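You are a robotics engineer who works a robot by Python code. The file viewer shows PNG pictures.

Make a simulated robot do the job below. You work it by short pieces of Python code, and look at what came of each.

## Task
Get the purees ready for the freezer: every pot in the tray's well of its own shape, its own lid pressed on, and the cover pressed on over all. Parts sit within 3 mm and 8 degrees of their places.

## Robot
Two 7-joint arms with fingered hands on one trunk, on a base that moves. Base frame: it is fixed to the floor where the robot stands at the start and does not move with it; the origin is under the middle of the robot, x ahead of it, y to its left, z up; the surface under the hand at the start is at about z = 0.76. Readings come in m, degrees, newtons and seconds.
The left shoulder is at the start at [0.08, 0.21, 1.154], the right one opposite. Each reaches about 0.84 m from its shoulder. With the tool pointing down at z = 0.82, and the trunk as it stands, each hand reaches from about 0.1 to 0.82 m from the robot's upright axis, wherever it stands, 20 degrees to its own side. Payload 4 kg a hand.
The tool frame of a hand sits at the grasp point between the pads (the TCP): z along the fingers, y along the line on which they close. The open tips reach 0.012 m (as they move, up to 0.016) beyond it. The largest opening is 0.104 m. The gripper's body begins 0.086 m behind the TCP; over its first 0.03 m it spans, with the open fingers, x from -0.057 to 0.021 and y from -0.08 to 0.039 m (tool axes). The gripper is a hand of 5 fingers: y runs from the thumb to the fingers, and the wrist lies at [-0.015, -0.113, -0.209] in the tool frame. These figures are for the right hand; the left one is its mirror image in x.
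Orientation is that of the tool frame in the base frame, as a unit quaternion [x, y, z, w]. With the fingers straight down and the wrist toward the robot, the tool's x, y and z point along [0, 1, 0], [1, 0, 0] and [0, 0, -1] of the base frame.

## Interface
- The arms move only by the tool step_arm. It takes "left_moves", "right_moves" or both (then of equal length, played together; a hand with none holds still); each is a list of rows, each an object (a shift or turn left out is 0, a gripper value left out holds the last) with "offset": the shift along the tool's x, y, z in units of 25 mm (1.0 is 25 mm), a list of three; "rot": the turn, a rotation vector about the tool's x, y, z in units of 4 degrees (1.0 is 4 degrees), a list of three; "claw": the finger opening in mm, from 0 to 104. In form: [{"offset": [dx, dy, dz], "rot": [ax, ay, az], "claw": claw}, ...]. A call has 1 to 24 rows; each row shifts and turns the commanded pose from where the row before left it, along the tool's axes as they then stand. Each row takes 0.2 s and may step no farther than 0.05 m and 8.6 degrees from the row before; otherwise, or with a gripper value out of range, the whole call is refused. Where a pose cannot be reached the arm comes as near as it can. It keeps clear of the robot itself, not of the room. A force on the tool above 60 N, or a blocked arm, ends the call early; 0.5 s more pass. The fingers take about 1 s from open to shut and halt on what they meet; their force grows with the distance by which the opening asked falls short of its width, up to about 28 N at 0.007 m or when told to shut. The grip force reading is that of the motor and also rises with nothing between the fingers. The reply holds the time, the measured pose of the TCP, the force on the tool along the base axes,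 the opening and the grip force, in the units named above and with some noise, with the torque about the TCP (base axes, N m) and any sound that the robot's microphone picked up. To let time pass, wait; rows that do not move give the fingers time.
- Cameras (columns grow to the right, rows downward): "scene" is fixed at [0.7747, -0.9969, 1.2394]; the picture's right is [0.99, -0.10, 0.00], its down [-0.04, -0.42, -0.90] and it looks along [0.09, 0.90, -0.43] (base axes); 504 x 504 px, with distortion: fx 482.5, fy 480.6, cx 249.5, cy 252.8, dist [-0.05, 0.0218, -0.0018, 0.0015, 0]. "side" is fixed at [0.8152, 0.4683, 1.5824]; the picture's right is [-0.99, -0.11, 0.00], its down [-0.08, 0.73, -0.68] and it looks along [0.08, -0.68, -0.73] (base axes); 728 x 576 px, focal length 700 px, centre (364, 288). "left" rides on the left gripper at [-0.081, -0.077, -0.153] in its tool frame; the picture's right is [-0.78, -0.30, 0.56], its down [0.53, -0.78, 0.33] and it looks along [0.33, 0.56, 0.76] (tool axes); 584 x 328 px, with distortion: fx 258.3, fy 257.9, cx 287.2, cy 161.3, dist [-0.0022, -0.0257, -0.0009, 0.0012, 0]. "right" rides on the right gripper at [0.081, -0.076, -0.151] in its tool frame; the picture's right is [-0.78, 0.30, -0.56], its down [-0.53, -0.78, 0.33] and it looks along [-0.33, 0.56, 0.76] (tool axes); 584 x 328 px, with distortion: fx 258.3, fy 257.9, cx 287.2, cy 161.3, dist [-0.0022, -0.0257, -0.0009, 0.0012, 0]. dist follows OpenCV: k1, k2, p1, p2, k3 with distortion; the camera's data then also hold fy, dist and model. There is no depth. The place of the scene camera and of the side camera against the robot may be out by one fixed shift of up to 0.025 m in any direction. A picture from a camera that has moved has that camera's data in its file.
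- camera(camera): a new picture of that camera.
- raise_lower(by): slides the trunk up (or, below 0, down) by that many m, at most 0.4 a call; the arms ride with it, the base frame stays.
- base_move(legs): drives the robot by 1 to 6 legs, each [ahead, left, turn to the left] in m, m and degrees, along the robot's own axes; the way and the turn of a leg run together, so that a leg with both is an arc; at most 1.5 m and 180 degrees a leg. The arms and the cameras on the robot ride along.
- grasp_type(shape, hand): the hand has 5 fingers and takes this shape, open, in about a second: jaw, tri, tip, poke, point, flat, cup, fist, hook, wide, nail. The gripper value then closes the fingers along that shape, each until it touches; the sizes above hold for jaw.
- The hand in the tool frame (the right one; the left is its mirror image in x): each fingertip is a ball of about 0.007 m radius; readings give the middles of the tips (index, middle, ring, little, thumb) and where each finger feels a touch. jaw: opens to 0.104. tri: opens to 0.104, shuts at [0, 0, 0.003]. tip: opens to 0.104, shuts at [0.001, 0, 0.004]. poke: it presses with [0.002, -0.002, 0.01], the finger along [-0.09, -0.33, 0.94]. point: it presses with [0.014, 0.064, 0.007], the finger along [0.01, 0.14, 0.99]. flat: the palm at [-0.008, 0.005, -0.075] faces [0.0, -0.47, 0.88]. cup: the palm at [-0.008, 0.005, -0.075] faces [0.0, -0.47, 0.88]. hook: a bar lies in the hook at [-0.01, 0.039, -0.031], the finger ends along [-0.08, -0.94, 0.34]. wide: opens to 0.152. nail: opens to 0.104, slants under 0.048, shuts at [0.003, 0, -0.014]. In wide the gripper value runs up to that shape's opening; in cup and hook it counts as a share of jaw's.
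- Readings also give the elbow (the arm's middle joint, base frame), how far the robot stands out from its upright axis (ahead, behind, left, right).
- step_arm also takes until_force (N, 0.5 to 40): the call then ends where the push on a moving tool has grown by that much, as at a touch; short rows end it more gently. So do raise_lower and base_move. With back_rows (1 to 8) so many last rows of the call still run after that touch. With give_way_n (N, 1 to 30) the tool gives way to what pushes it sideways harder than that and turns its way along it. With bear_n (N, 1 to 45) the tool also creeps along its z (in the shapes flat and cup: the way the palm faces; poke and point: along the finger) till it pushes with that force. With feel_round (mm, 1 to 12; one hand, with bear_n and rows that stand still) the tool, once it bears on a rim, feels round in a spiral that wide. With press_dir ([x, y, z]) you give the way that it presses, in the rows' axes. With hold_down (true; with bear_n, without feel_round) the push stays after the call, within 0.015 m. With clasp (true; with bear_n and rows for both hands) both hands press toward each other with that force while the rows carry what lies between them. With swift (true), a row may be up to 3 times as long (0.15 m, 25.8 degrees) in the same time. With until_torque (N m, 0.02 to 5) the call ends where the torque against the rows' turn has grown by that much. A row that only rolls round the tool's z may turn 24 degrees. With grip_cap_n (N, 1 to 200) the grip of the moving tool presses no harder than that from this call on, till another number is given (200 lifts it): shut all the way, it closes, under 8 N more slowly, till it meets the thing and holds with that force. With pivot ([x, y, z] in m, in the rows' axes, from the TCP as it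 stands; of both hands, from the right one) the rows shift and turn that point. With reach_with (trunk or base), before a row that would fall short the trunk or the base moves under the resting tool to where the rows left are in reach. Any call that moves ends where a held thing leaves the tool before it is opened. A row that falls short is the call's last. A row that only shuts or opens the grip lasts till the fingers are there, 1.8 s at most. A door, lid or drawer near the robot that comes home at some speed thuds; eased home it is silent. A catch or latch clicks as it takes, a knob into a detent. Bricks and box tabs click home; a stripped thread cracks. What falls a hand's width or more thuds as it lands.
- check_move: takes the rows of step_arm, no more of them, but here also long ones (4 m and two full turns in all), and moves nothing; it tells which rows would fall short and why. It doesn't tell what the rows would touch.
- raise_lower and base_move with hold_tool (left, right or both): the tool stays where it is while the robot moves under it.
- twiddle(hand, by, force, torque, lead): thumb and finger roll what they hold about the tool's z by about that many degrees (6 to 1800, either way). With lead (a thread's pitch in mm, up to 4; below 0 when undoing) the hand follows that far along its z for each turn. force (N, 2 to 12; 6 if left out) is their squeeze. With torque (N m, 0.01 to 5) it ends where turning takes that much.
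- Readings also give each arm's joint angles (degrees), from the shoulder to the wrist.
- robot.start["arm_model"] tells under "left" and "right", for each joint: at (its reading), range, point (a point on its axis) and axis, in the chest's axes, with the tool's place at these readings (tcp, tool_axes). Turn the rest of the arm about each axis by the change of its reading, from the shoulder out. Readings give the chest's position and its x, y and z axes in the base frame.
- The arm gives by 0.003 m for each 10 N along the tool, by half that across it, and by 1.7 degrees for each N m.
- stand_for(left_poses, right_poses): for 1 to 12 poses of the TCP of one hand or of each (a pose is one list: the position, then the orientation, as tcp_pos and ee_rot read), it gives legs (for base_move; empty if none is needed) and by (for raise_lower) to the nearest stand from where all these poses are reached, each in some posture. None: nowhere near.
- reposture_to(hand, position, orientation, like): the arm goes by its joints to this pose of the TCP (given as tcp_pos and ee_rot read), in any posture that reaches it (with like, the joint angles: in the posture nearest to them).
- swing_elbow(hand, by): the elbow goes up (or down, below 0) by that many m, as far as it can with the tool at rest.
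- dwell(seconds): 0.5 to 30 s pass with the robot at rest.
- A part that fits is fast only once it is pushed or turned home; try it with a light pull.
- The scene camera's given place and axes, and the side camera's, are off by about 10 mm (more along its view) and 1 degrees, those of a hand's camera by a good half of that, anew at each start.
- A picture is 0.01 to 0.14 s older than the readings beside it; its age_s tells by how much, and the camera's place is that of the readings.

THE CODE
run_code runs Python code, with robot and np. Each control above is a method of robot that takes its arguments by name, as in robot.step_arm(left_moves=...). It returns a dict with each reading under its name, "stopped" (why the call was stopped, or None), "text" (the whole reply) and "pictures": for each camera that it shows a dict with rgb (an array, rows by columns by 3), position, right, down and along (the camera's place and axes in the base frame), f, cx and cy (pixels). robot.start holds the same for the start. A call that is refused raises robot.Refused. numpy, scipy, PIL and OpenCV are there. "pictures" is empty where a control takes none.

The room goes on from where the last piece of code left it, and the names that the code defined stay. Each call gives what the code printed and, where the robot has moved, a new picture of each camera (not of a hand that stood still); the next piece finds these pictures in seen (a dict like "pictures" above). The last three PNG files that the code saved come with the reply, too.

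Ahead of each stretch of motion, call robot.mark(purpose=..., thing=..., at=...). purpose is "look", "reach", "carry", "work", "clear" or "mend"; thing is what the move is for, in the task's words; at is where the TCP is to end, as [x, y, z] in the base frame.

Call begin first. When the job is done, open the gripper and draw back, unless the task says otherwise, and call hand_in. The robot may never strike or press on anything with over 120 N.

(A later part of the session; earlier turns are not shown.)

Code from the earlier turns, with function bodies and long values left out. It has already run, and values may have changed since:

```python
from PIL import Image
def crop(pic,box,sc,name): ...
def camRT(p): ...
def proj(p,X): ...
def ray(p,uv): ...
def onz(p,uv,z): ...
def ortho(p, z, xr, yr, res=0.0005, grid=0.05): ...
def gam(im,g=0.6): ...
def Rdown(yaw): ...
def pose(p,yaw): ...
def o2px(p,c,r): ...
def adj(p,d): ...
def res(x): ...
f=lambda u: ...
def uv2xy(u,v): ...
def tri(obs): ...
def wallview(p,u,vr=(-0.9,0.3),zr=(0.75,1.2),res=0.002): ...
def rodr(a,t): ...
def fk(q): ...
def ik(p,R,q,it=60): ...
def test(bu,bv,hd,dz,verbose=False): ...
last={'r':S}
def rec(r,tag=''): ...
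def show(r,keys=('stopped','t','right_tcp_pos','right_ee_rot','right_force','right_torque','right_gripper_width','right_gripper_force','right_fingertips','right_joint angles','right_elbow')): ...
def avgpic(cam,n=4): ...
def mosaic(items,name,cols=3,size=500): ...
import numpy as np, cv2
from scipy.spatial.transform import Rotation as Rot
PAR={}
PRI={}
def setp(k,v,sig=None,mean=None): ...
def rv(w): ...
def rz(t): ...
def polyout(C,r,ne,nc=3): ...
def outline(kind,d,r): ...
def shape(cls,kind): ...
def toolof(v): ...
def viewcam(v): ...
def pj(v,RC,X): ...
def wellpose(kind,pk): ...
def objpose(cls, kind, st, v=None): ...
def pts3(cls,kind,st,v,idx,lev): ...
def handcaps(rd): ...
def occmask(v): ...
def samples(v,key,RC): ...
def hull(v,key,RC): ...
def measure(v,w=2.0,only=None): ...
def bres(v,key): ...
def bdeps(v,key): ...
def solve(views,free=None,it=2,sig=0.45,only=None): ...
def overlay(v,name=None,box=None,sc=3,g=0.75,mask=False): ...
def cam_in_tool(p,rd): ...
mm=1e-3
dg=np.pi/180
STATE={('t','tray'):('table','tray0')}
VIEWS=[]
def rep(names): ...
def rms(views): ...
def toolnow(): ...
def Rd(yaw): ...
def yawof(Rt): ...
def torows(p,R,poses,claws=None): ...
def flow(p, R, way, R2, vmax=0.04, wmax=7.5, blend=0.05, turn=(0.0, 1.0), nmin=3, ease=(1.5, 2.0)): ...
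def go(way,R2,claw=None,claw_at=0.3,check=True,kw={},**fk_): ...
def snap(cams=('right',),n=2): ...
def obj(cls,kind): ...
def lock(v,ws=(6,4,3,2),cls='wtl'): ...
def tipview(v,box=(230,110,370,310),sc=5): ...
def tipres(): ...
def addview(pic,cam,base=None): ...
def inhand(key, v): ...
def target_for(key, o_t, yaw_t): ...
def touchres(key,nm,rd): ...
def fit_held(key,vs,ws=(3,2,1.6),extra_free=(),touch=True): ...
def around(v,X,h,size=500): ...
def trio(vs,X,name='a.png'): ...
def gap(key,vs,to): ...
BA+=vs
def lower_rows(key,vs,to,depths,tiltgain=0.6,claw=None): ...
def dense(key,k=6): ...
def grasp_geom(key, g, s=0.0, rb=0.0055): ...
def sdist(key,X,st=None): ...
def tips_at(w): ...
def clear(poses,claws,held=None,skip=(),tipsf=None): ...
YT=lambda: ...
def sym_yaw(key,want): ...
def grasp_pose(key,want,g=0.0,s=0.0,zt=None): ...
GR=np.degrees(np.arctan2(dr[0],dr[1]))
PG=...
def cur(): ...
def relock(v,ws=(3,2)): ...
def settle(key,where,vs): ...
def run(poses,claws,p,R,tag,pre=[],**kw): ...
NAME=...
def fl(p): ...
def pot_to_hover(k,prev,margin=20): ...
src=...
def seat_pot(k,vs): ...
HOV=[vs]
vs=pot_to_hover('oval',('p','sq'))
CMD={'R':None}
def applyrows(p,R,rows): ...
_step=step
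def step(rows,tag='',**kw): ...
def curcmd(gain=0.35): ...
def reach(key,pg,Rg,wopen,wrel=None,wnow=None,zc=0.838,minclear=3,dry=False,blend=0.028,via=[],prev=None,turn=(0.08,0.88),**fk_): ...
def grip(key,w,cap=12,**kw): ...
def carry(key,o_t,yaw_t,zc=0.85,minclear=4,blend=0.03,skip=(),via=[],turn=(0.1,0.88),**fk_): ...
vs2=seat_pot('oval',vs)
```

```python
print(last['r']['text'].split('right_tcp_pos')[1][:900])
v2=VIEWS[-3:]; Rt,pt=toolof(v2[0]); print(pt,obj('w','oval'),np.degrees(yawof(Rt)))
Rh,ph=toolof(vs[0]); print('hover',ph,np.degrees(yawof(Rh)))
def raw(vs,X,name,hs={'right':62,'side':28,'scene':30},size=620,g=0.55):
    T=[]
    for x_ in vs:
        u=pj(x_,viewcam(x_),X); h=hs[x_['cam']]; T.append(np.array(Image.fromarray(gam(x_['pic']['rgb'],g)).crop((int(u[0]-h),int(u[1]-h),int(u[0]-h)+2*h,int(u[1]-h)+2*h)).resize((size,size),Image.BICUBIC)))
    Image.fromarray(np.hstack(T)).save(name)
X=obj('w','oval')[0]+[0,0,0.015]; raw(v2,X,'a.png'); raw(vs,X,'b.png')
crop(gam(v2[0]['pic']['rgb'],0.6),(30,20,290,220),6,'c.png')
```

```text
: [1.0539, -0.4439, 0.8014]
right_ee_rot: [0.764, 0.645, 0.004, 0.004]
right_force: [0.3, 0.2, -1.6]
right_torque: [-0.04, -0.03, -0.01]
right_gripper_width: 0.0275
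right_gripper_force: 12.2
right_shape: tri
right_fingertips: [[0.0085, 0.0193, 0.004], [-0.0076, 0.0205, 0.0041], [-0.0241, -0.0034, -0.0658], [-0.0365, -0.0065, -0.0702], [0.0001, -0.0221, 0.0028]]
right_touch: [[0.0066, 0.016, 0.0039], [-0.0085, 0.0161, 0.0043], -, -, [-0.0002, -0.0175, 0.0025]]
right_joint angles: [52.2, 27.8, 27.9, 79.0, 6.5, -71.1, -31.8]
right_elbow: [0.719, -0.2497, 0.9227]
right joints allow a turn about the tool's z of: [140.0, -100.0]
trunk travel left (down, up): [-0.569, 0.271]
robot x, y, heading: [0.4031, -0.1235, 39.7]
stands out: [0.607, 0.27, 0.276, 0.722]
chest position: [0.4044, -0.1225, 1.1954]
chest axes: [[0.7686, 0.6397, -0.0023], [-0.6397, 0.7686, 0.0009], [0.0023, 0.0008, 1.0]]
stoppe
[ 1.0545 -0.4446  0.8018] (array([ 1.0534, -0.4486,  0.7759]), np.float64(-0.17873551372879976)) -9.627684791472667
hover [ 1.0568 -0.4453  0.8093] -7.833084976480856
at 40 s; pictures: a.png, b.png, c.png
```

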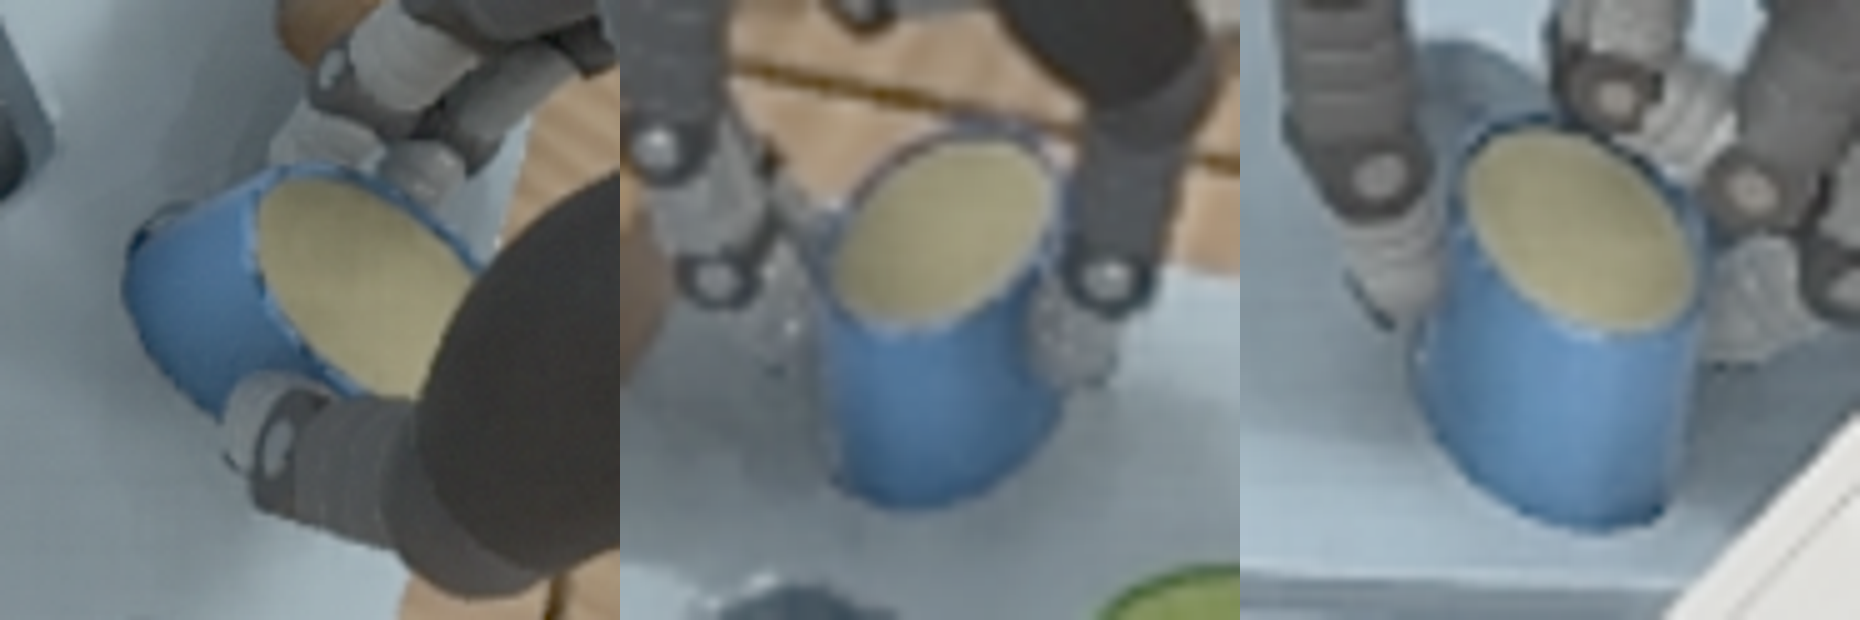

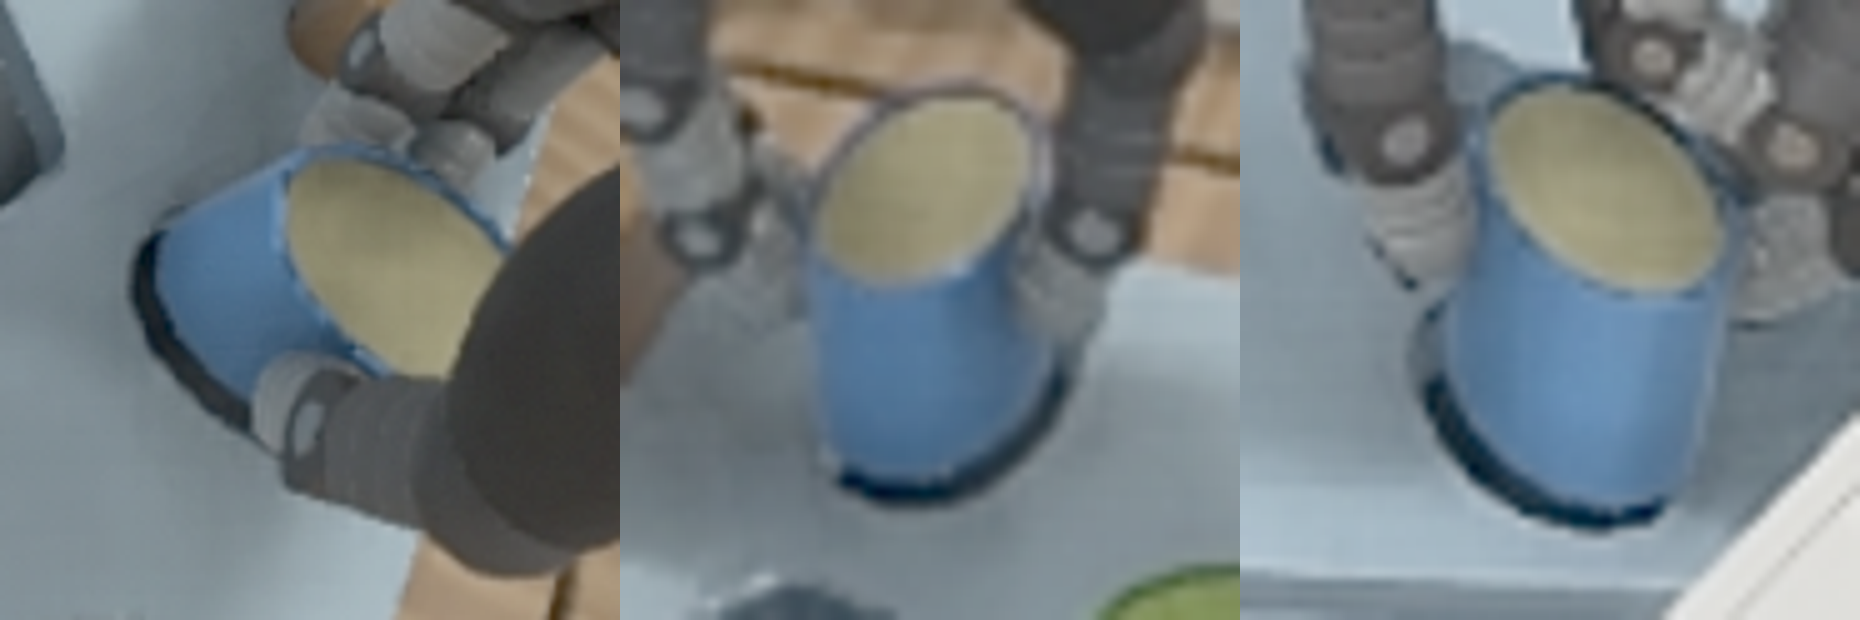

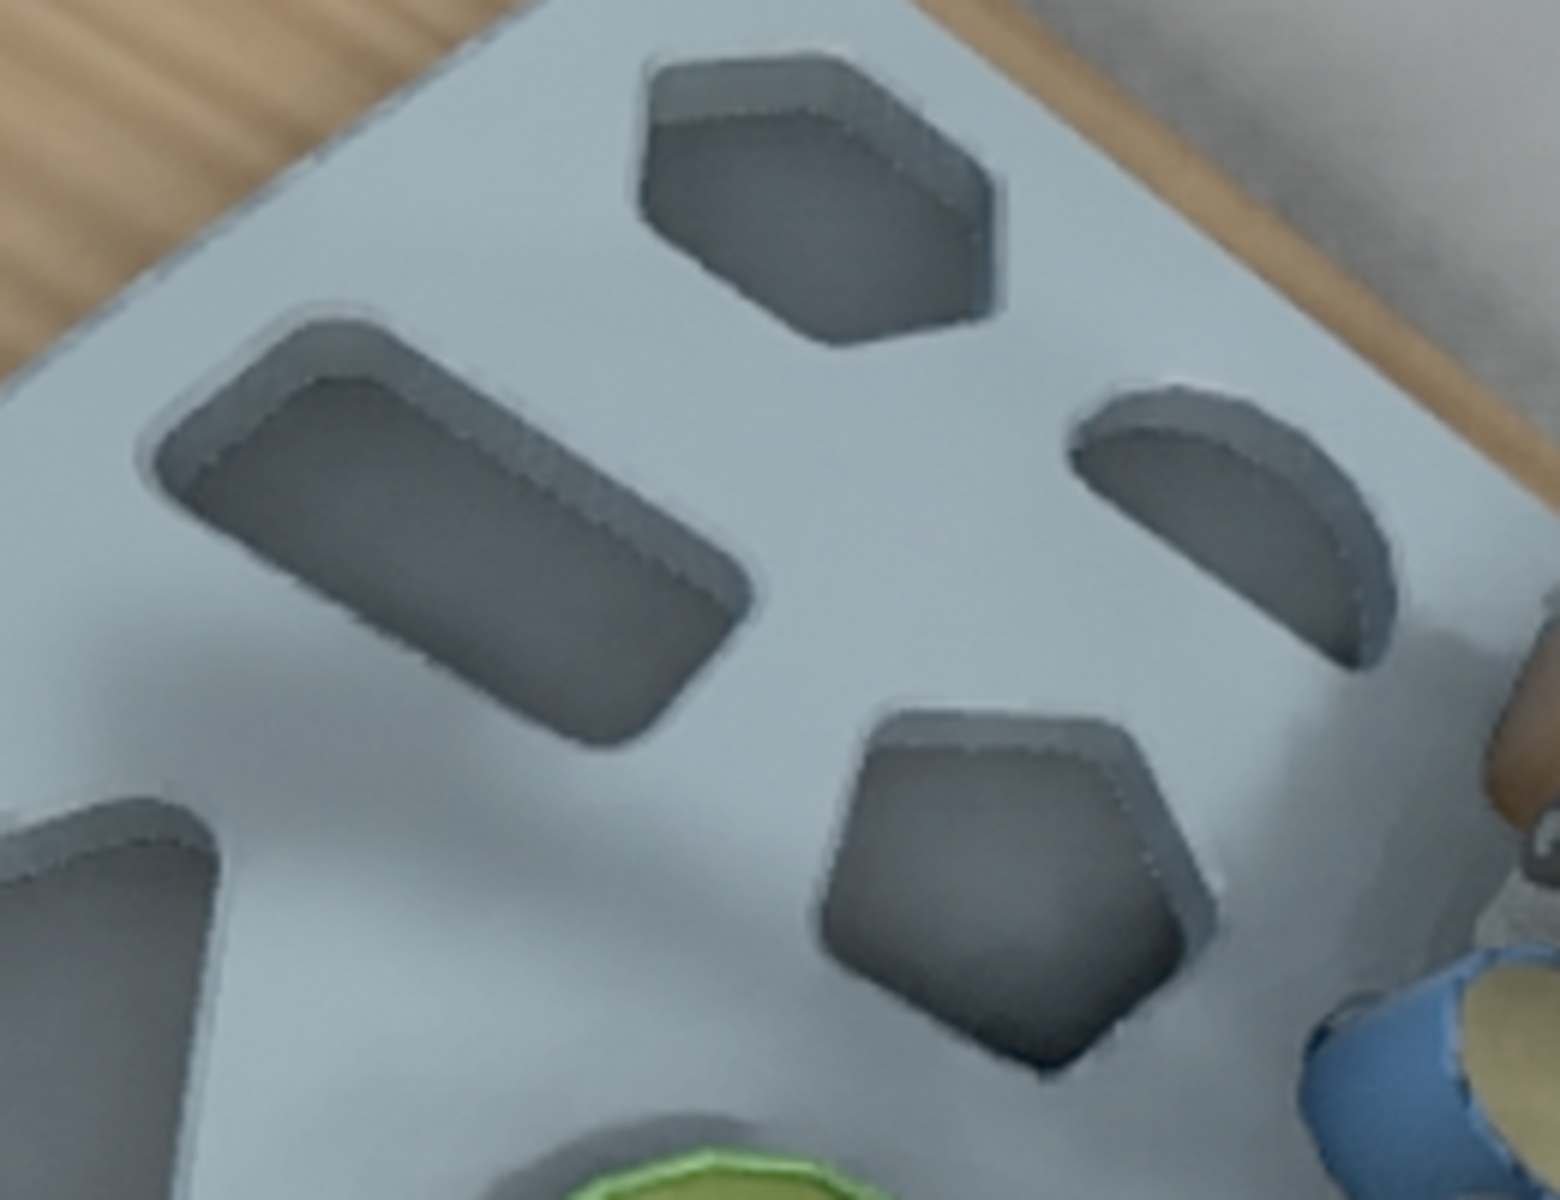

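```python
key=('p','oval'); p,R=cur()
poses=[(p+np.array([0.0002,0.0004,0])*min(1,i/2)+[0,0,-z],rz(0.9*dg*min(1,i/2))@R) for i,z in enumerate([0.001,0.003,0.005,0.0065,0.008,0.0092,0.0104,0.0116,0.0128],1)]
r=step(torows(p,R,poses),'insert',until_force=5); print(r['right_force'],r['right_tcp_pos'],r['right_touch'])
v2=snap(('right','side','scene'),2); relock(v2[0]); fit_held(key,v2,(2,1.6)); d=gap(key,v2,('w','oval'))[0]; trio(v2,obj('w','oval')[0]+[0,0,0.012])
```

```text
STOPPED: stopped in row 9 (right hand): the force on the tool changed by as much as was asked; the 
[-0.5, 1.3, 0.3] [1.0552, -0.4436, 0.7942] [[0.0068, 0.015, 0.0032], [-0.0079, 0.0161, 0.004], None, None, [0.0001, -0.0167, 0.0031]]
in hand mm [-0.41 -5.15  6.96] deg [-2.97 -0.36  0.3 ] sd [0.35 0.38 0.35] [1.68 0.98 1.2 ] jit [ 0.6 -1.4  2.  -4.3 -2.7 -4.2] touch [-0.24 -0.35 -0.35]
rms [('right', 35, 0.45), ('side', 25, 0.74), ('scene', 37, 1.26)]
to go mm [-0.48  0.88 11.  ] yaw 1.75 tilt [-0.54  0.67]
at 43 s; pictures: scene, right, side, a.png
```

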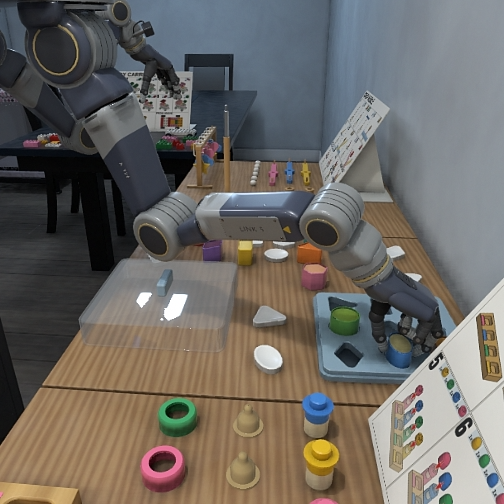

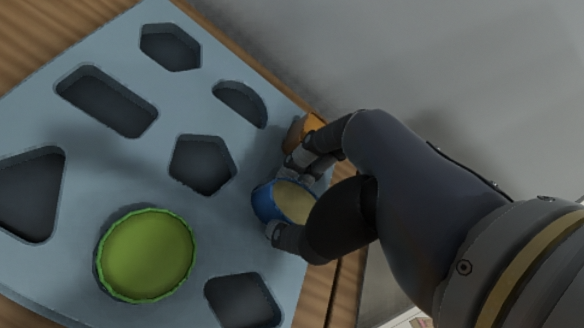

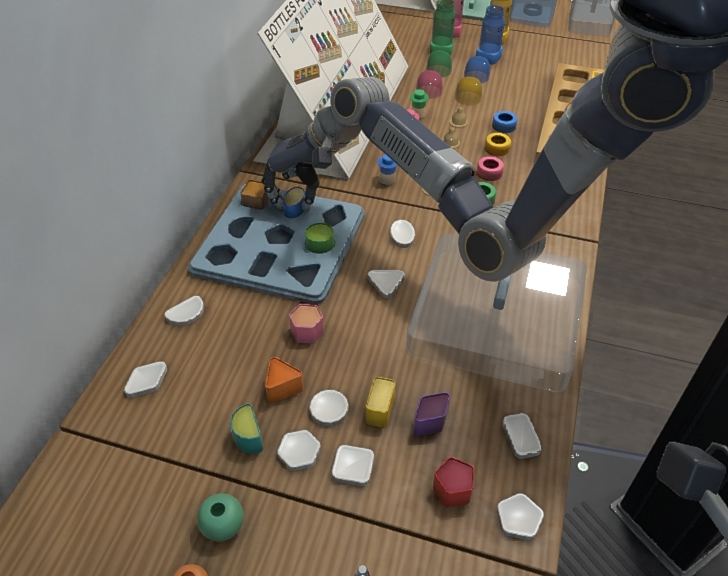

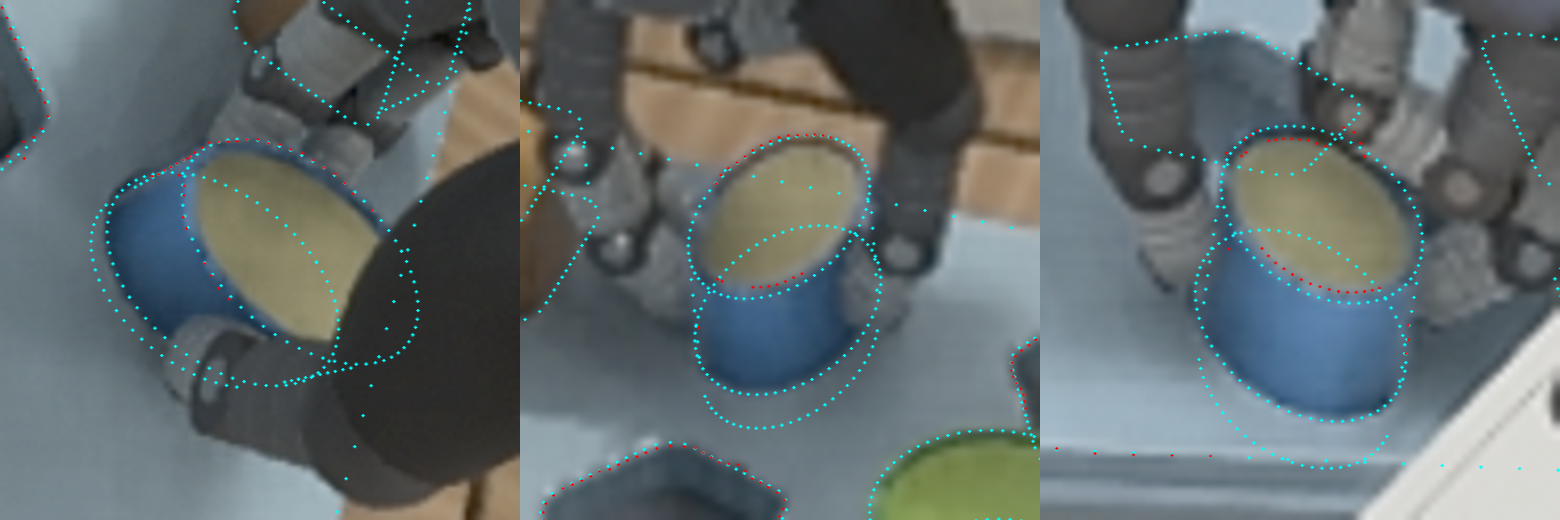

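```python
settle(('p','oval'),'well',v2)
for h in HOV: BA+=h
SD=solve(BA,it=2); rep(['cam_right','pp_right','ztab','tray0','h_t','h_p','off_w','d_oval','d_sq','d_rect'])
def seat_pot(k,vs):
    key=('p',k); fit_held(key,vs,(1.6,)); d=gap(key,vs,('w',k))[0]; h=-d[2]
    dep=[(-h*0.8,0.75),(-min(0.0035,h*0.55),1),(-0.0015,1),(0.001,1),(0.004,1),(0.007,1),(0.0095,1)]+[(0.0095+0.0013*i,1) for i in range(1,6)]
    rows,pt,poses=lower_rows(key,vs,('w',k),dep,tiltgain=0.5)
    r=step(rows,'insert',until_force=5.5); print('F',r['right_force'],'t',r['t'])
    v2=snap(('right','side','scene'),2); relock(v2[0]); fit_held(key,v2,(2,1.6)); d=gap(key,v2,('w',k))[0]
    if d[2]<0.0095: trio(v2,obj('w',k)[0]+[0,0,0.012]); raise RuntimeError('not seated')
    settle(key,'well',v2); return v2
HOV=[]
vs=pot_to_hover('rect',('p','oval'),margin=20); HOV.append(vs)
```

```text
cam_right [  0.54   3.14 -17.3   -2.73   5.74   3.58] [0.35 0.38 0.7  1.55 1.72 1.52]
pp_right [ 0.03 -3.24  0.63] [1.54 1.35 1.61]
ztab [760.29] [0.64]
tray0 [1066.26 -377.06 -177.8 ] [0.43 0.43 1.56]
h_t [15.56] [0.16]
h_p [36.14] [0.17]
off_w [0.9] [0.05]
d_oval [17.13 27.39] [0.06 0.07]
d_sq [20.88] [0.06]
d_rect [14.91 26.88] [0.06 0.07]
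  seen-cmd deg [-0.57 -0.02 -0.42]
clear {'p_sq': 6.7, 'tray': 6.9, 'p_rect': 8.2, 'p_rho': 8.4}
reach rows 15 t 47.4 elbow [ 0.552 -0.271  0.898] chest z 1.1941 F [0.3, 0.7, -0.1] joints [4.0, -8.0, -10.0, 113.0, -30.0, -82.0, 51.0]
  landed mm [-2.4  0.1 -3.3] deg [-0.02 -0.04  0.23] reading [-2.1  0.4 -2.2]
width 0.0255 expected 26.3 force 11.6 touch [[0.0088, 0.015, 0.0037], [-0.0093, 0.0143, 0.0037], None, None, [0.0003, -0.0151, 0.0023]]
in hand mm [-0.22  0.03  8.64] deg [ 0.02 -0.78  0.98] sd [0.29 0.3  0.41] [0.71 0.61 0.59] jit [ 1.1 -0.7 -0.1  1.9 -3.2 -0.2] touch [ 0.62 -0.08 -0.13]
rms [('right', 67, 0.51)]
  seen-cmd deg [ 0.01 -0.08  0.24]
clear {'p_rho': 12.9, 'l_circ': 20.9, 'tray': 23.3, 'p_hex': 25.8}
carry rows 13 t 51.8 elbow [ 0.691 -0.22   0.911] chest z 1.1948 F [-0.3, 0.2, -0.9] joints [37.0, 22.0, 18.0, 87.0, -2.0, -70.0, -6.0]
  landed mm [ 0.4 -0.2  0.7] deg [-0.22  0.19  0.14] reading [ 0.6 -0.3  1.1]
in hand mm [-0.42  0.21  8.61] deg [ 0.45 -0.78  1.79] sd [0.24 0.25 0.25] [0.53 0.57 0.55] jit [-0.6 -1.2 -0.5 -1.4  1.4 -1. ] touch [-0.25  0.72 -0.83]
rms [('right', 65, 0.45), ('side', 63, 0.66), ('scene', 69, 0.58)]
to go mm [ 0.44 -0.   -7.7 ] yaw -0.57 tilt [0.98 0.09]
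at 52 s; pictures: scene, right, side, a.png
```

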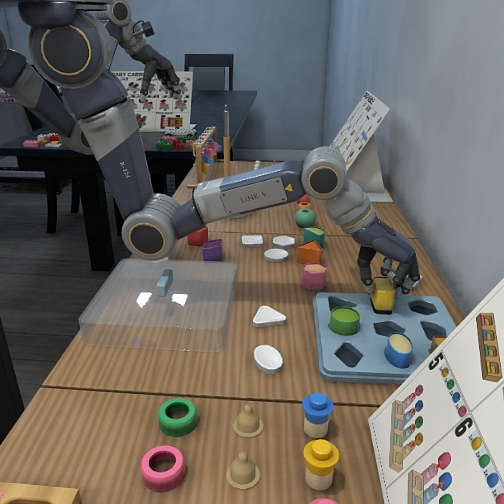

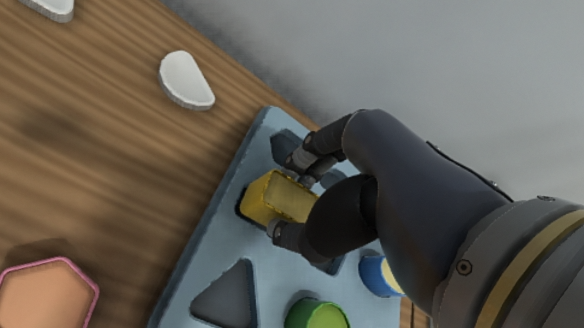

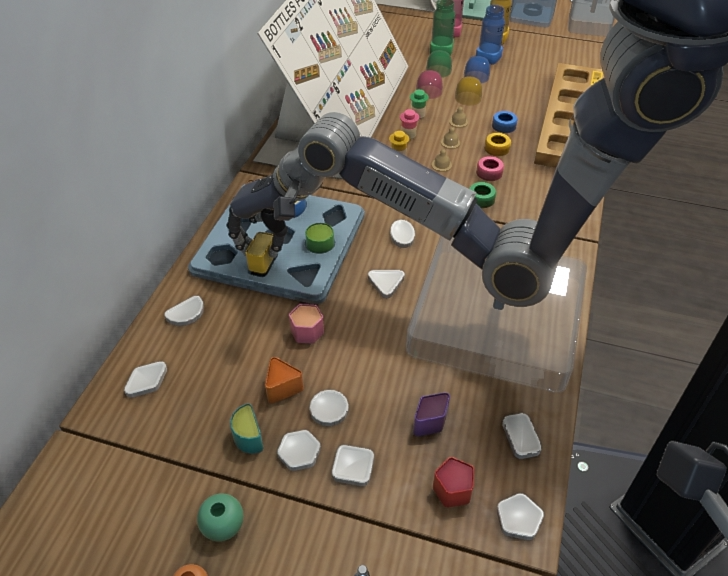

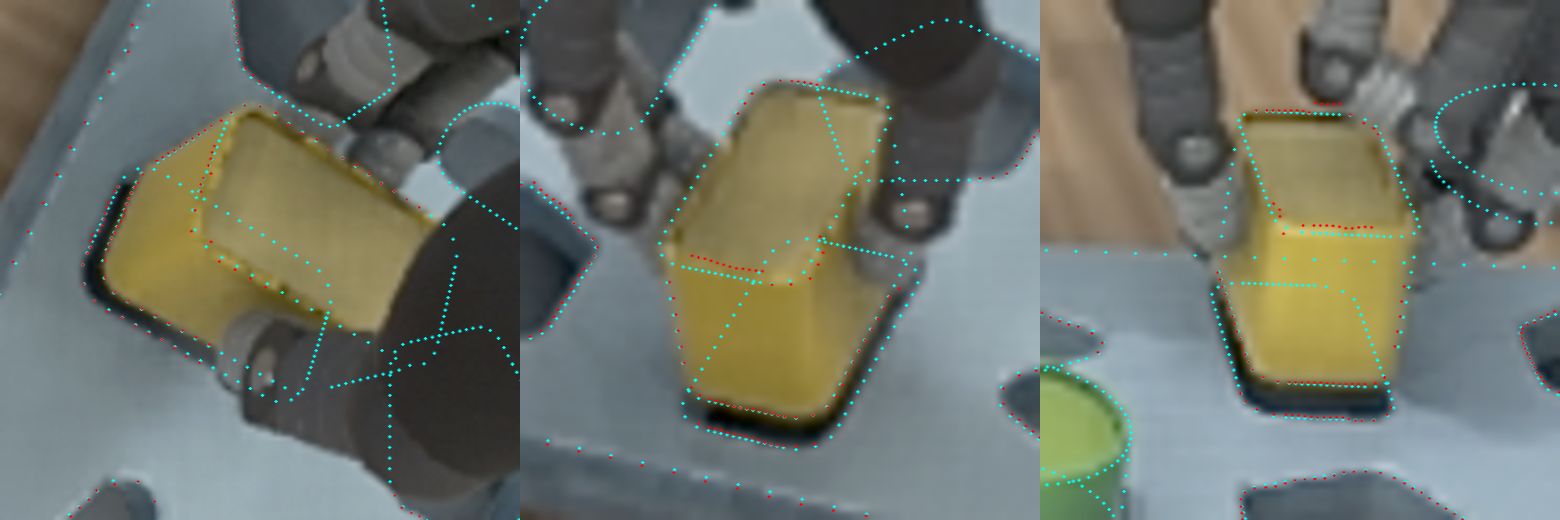

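```python
vs2=seat_pot('rect',vs)
vs=pot_to_hover('rho',('p','rect'),margin=22); HOV.append(vs)
```

```text
in hand mm [-0.43  0.22  8.61] deg [ 0.45 -0.78  1.78] sd [0.24 0.25 0.25] [0.53 0.57 0.55] jit [-0.6 -1.2 -0.5 -1.4  1.4 -1. ] touch [-0.25  0.72 -0.83]
rms [('right', 65, 0.45), ('side', 63, 0.66), ('scene', 69, 0.58)]
to go mm [ 0.44 -0.01 -7.7 ] yaw -0.57 tilt [0.98 0.09]
to go mm [ 0.44 -0.01 -7.7 ] yaw -0.57 tilt [0.98 0.09]
STOPPED: stopped in row 12 (right hand): the force on the tool changed by as much as was asked; the
F [-0.3, -0.4, 0.2] t 54.9
in hand mm [-0.87  0.32  9.23] deg [ 1.65 -1.    1.44] sd [0.33 0.32 0.34] [0.76 0.89 1.21] jit [ 0.3 -1.4 -0.2 -2.3  1.1  0.2] touch [0.53 0.08 0.79]
rms [('right', 42, 0.48), ('side', 23, 0.92), ('scene', 37, 0.77)]
to go mm [-0.29 -0.32 10.82] yaw -1.21 tilt [0.21 0.47]
  seen-cmd deg [-0.38  0.2   0.15]
clear {'tray': 4.5, 'p_rho': 9.2, 'p_hex': 30.9, 'c_cover': 39.1}
reach rows 14 t 59.4 elbow [ 0.539 -0.295  0.907] chest z 1.1941 F [-0.2, 0.1, -0.7] joints [-3.0, -13.0, -20.0, 116.0, -40.0, -91.0, 68.0]
  landed mm [-2.6  1.4 -1.3] deg [-0.15 -0.28  0.02] reading [-0.9  2.2 -1.5]
width 0.0338 expected 33.0 force 12.1 touch [[0.0075, 0.0176, 0.0045], [-0.0082, 0.0182, 0.0028], None, None, [0.0011, -0.0178, 0.0036]]
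in hand mm [-0.02 -2.99  7.42] deg [-29.6   -0.58   0.09] sd [0.3  0.35 0.38] [0.79 0.73 0.67] jit [-1.3 -0.8  0.4  0.9 -1.4 -1.2] touch [-0.46 -0.   -0.47]
rms [('right', 59, 0.31)]
  seen-cmd deg [-0.13 -0.2   0.03]
clear {'p_circ': 16.6, 'c_cover': 20.9, 'p_oval': 24.0, 'tray': 24.7}
carry rows 16 t 64.4 elbow [ 0.729 -0.251  0.925] chest z 1.1931 F [0.3, -0.1, -0.5] joints [52.0, 29.0, 43.0, 84.0, 17.0, -94.0, -70.0]
  landed mm [ 2.3 -2.2 -1.1] deg [ 0.11 -0.1   0.1 ] reading [ 1.6 -1.9 -0.6]
in hand mm [-0.21 -2.24  7.15] deg [-28.95  -0.58   0.49] sd [0.26 0.32 0.25] [0.65 0.75 0.66] jit [ 0.3  0.5  0.7  0.5 -0.4  0.9] touch [ 0.05 -0.11 -0.43]
rms [('right', 61, 0.45), ('side', 60, 0.61), ('scene', 65, 0.69)]
to go mm [-1.72  1.54 -5.58] yaw -0.76 tilt [0.26 0.02]
at 64 s; pictures: scene, right, side, a.png
```

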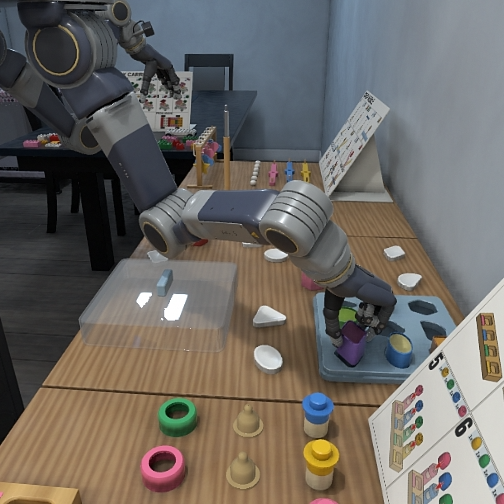

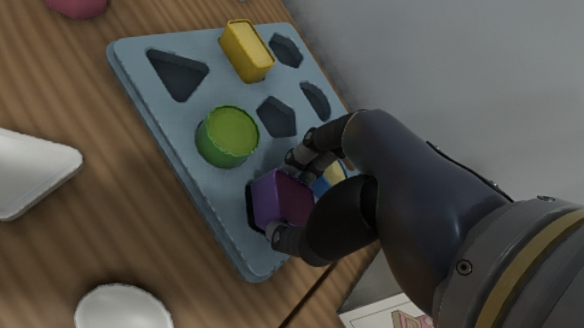

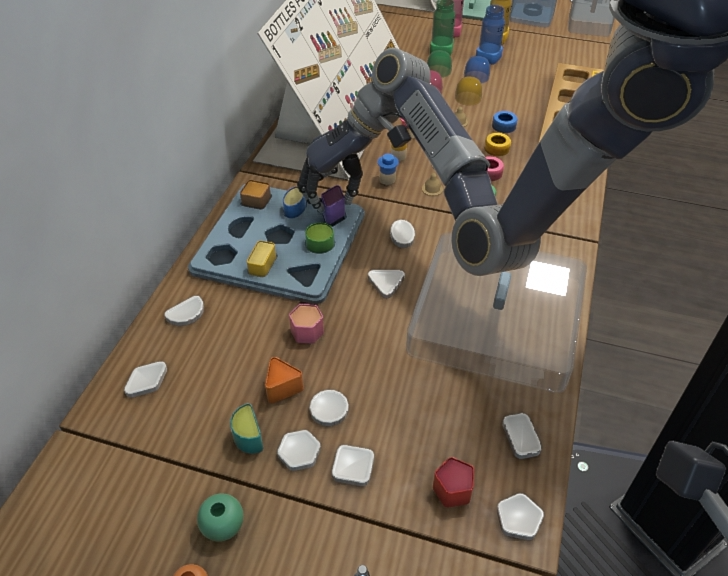

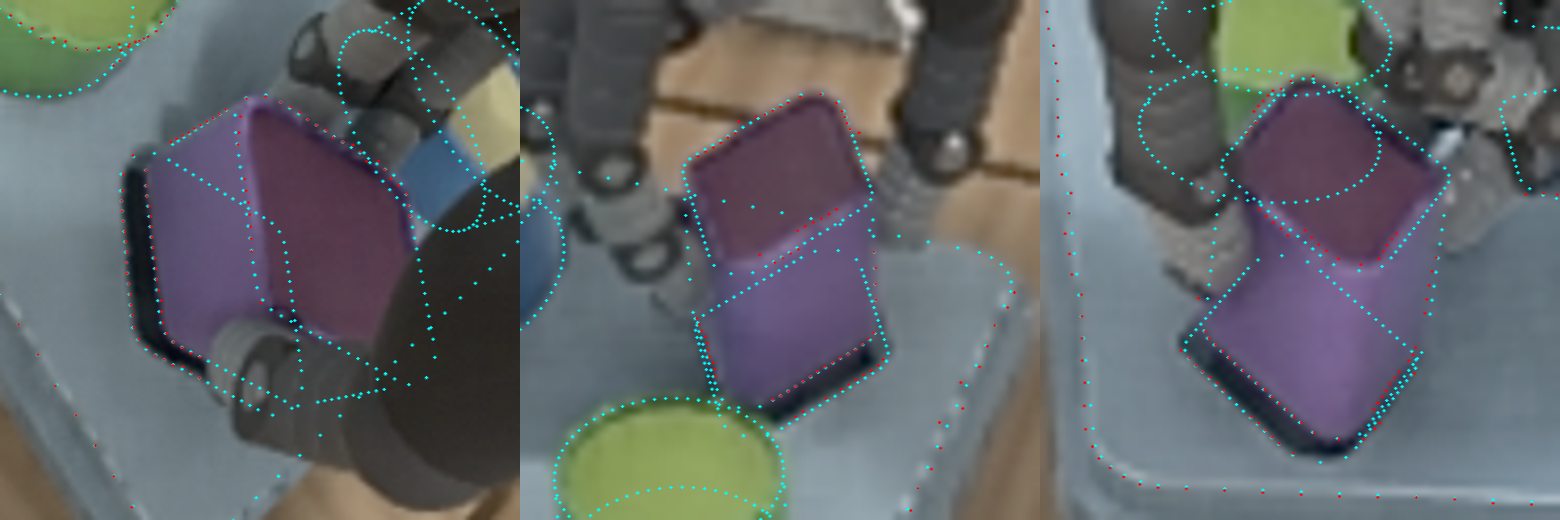

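```python
vs2=seat_pot('rho',vs)
vs=pot_to_hover('half',('p','rho'),margin=22); HOV.append(vs)
```

```text
in hand mm [-0.25 -2.21  7.18] deg [-28.96  -0.54   0.4 ] sd [0.26 0.32 0.25] [0.65 0.75 0.68] jit [ 0.3  0.5  0.7  0.5 -0.5  0.9] touch [ 0.06 -0.09 -0.45]
rms [('right', 61, 0.46), ('side', 58, 0.5), ('scene', 65, 0.67)]
to go mm [-1.73  1.48 -5.61] yaw -0.74 tilt [ 0.19 -0.05]
to go mm [-1.73  1.48 -5.61] yaw -0.74 tilt [ 0.19 -0.05]
STOPPED: stopped in row 12 (right hand): the force on the tool changed by as much as was asked; the
F [0.2, 0.4, 0.0] t 67.5
in hand mm [-0.19 -2.1   7.11] deg [-27.94   0.07  -0.15] sd [0.3  0.43 0.33] [1.   1.07 1.17] jit [1.9 0.1 1.5 0.6 0.5 2.3] touch [ 0.15 -0.36 -0.55]
rms [('right', 37, 0.59), ('side', 34, 0.67), ('scene', 28, 0.73)]
to go mm [-0.93 -1.97 11.08] yaw -0.99 tilt [ 0.01 -0.85]
  seen-cmd deg [0.18 0.14 0.07]
clear {'tray': 7.0, 'p_half': 9.2, 'p_oval': 11.1, 'p_circ': 18.8}
reach rows 15 t 72.4 elbow [ 0.669 -0.167  0.912] chest z 1.1942 F [0.5, -0.3, -1.0] joints [0.0, 22.0, 19.0, 83.0, -2.0, -67.0, -7.0]
  landed mm [-1.5  0.6 -0.2] deg [ 0.39 -0.13 -0.26] reading [-1.3  0.1 -0.4]
width 0.03 expected 28.4 force 11.6 touch [[0.0063, 0.016, 0.0042], [-0.0077, 0.0158, 0.0033], None, None, [0.0001, -0.0165, 0.0021]]
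in hand mm [ 0.51 -0.56  7.22] deg [-1.85 -0.59  0.59] sd [0.28 0.31 0.39] [0.92 0.65 0.61] jit [-1.5  0.2 -0.1  5.3  0.5  1.4] touch [-0.08 -0.1   0.44]
rms [('right', 58, 0.47)]
  seen-cmd deg [ 0.39 -0.12 -0.22]
clear {'l_hex': 20.4, 'p_rect': 20.6, 'p_sq': 24.5, 'tray': 24.8}
carry rows 16 t 77.3 elbow [ 0.777 -0.227  0.955] chest z 1.1947 F [-0.1, 0.7, -0.3] joints [41.0, 40.0, 34.0, 66.0, -5.0, -65.0, -26.0]
  landed mm [-0.   0.3 -0.2] deg [-0.47  0.01 -0.13] reading [ 0.2  0.5 -0.2]
in hand mm [ 0.86 -0.88  6.62] deg [-0.76 -0.65  1.3 ] sd [0.27 0.3  0.29] [0.74 0.68 0.58] jit [ 0.8  0.9 -0.3 -1.4  0.2 -0.1] touch [-0.54  0.37  0.17]
rms [('right', 57, 0.49), ('side', 60, 0.58), ('scene', 50, 0.53)]
to go mm [ 0.17  0.26 -6.13] yaw -0.94 tilt [0.74 0.4 ]
at 77 s; pictures: scene, right, side, a.png
```

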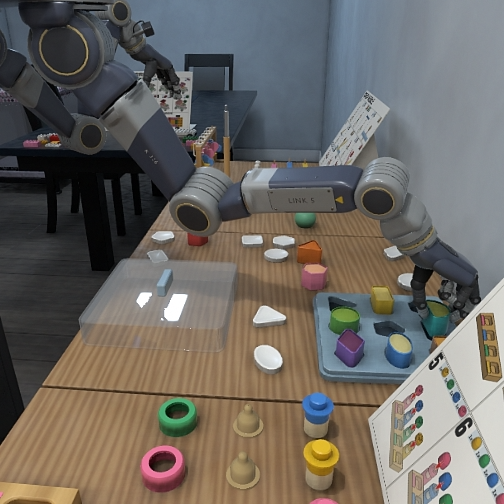

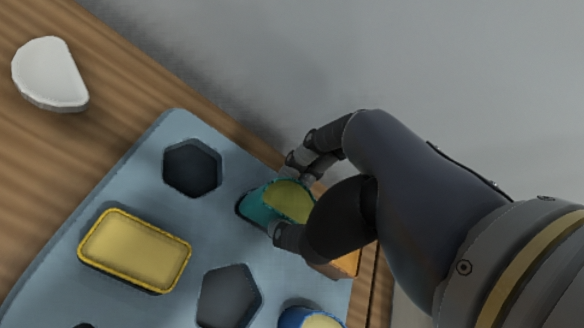

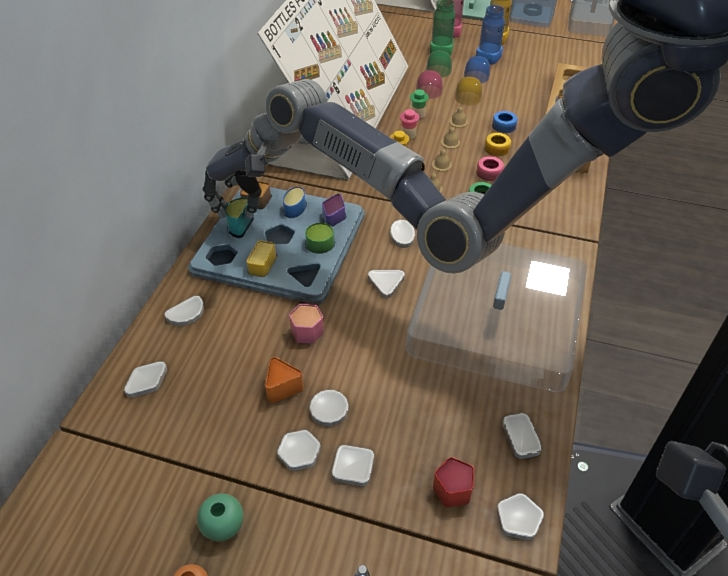

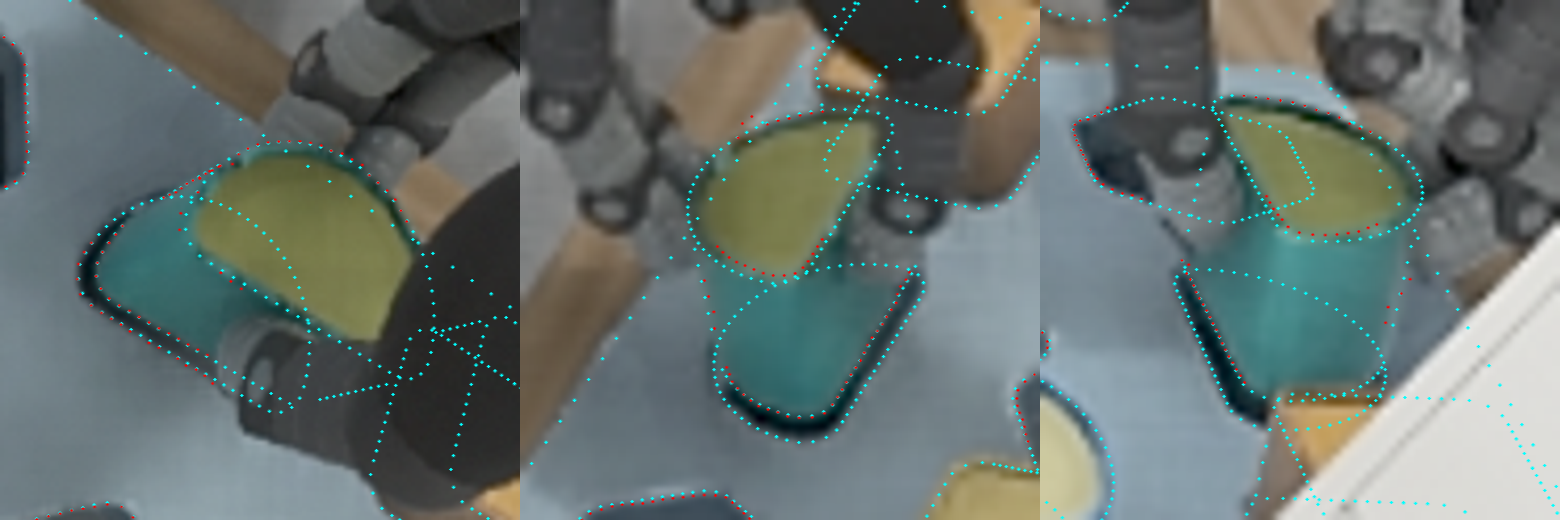

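```python
def traycheck(vs,adopt=0.4):
    old=STATE[('t','tray')][1]; nm='tray%d'%vs[0]['id']; setp(nm,PAR[old].copy(),[3*mm,3*mm,2*dg]); ks=[k for k in STATE if k[0] in 'wt']
    for x_ in vs:
        for k in ks: x_['objs'][k]=('table',nm)
    for w in (2,1.5):
        for x_ in vs: measure(x_,w,only=ks)
        sd=solve(vs,[nm]+([vs[0]['jit']] if vs[0].get('jit') else []),only=ks)
    d=PAR[nm]-PAR[old]; print('tray shift mm',(d[:2]*1000).round(2),'deg',round(np.degrees(d[2]),2),'sd',(sd[nm]*1000).round(2))
    use=nm if np.linalg.norm(d[:2])*1000+abs(d[2])*70>adopt else old
    for k in ks:
        STATE[k]=('table',use)
        for x_ in vs: x_['objs'][k]=STATE[k]
traycheck(vs,0.7)
vs2=seat_pot('half',vs)
vs=pot_to_hover('pent',('p','half'),margin=22); HOV.append(vs)
```

```text
tray shift mm [-0.14  0.03] deg 0.01 sd [0.08 0.09 0.98]
in hand mm [ 0.82 -0.85  6.65] deg [-0.79 -0.68  1.27] sd [0.27 0.3  0.29] [0.74 0.68 0.58] jit [ 0.7  0.9 -0.3 -1.3 -0.2  0.1] touch [-0.52  0.41  0.14]
rms [('right', 56, 0.45), ('side', 62, 0.62), ('scene', 50, 0.53)]
to go mm [ 0.2   0.25 -6.17] yaw -0.93 tilt [0.68 0.43]
to go mm [ 0.2   0.25 -6.17] yaw -0.93 tilt [0.68 0.43]
STOPPED: stopped in row 12 (right hand): the force on the tool changed by as much as was asked; the
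F [-0.6, -0.1, 1.6] t 80.4
in hand mm [ 0.79 -1.15  6.46] deg [-1.66 -0.29  0.9 ] sd [0.3  0.57 0.34] [2.7  0.95 1.18] jit [-0.1  0.7 -0.3 -1.3  1.6 -0.7] touch [0.92 0.12 0.39]
rms [('right', 40, 0.83), ('side', 27, 0.95), ('scene', 25, 1.15)]
to go mm [-1.2   0.59 11.31] yaw 0.85 tilt [ 0.08 -0.19]
  seen-cmd deg [-0.37  0.15 -0.11]
clear {'tray': 7.0, 'p_pent': 7.9, 'l_pent': 20.4, 'p_rect': 26.8}
reach rows 18 t 85.8 elbow [ 0.594 -0.249  0.892] chest z 1.1937 F [0.0, -0.1, 0.4] joints [-26.0, 1.0, -13.0, 106.0, -37.0, -98.0, 72.0]
  landed mm [-0.8 -0.1 -1. ] deg [ 0.01  0.08 -0.05] reading [-0.4  1.1 -0.6]
width 0.0386 expected 39.7 force 12.2 touch [[0.0065, 0.0222, 0.0043], [-0.0074, 0.0207, 0.0046], None, None, [0.0001, -0.0229, 0.0028]]
in hand mm [-1.1   0.41  7.96] deg [-0.47  0.13 -0.06] sd [0.3  0.29 0.38] [0.86 0.66 0.64] jit [ 0.1 -1.1  1.   0.4 -2.2  1.3] touch [0.94 0.65 0.28]
rms [('right', 69, 0.37)]
  seen-cmd deg [ 0.03  0.05 -0.01]
clear {'p_circ': 16.1, 'p_rect': 19.3, 'p_oval': 21.8, 'p_half': 21.9}
carry rows 19 t 91.6 elbow [ 0.719 -0.21   0.922] chest z 1.195 F [-0.6, 0.3, 0.2] joints [35.0, 28.0, 38.0, 84.0, -2.0, -72.0, -26.0]
  landed mm [-0.2 -0.7  1.2] deg [0.12 0.05 0.14] reading [-1.  -1.3  1.4]
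in hand mm [-1.11  0.93  7.52] deg [0.4  1.13 0.4 ] sd [0.28 0.3  0.23] [0.67 0.7  0.64] jit [ 0.3 -0.9  0.7 -1.8  2.7 -2.2] touch [0.42 1.05 1.1 ]
rms [('right', 70, 0.44), ('side', 66, 0.52), ('scene', 59, 0.56)]
to go mm [ 0.4  -0.53 -7.78] yaw -1.01 tilt [ 0.36 -1.21]
at 92 s; pictures: scene, right, side, a.png
```

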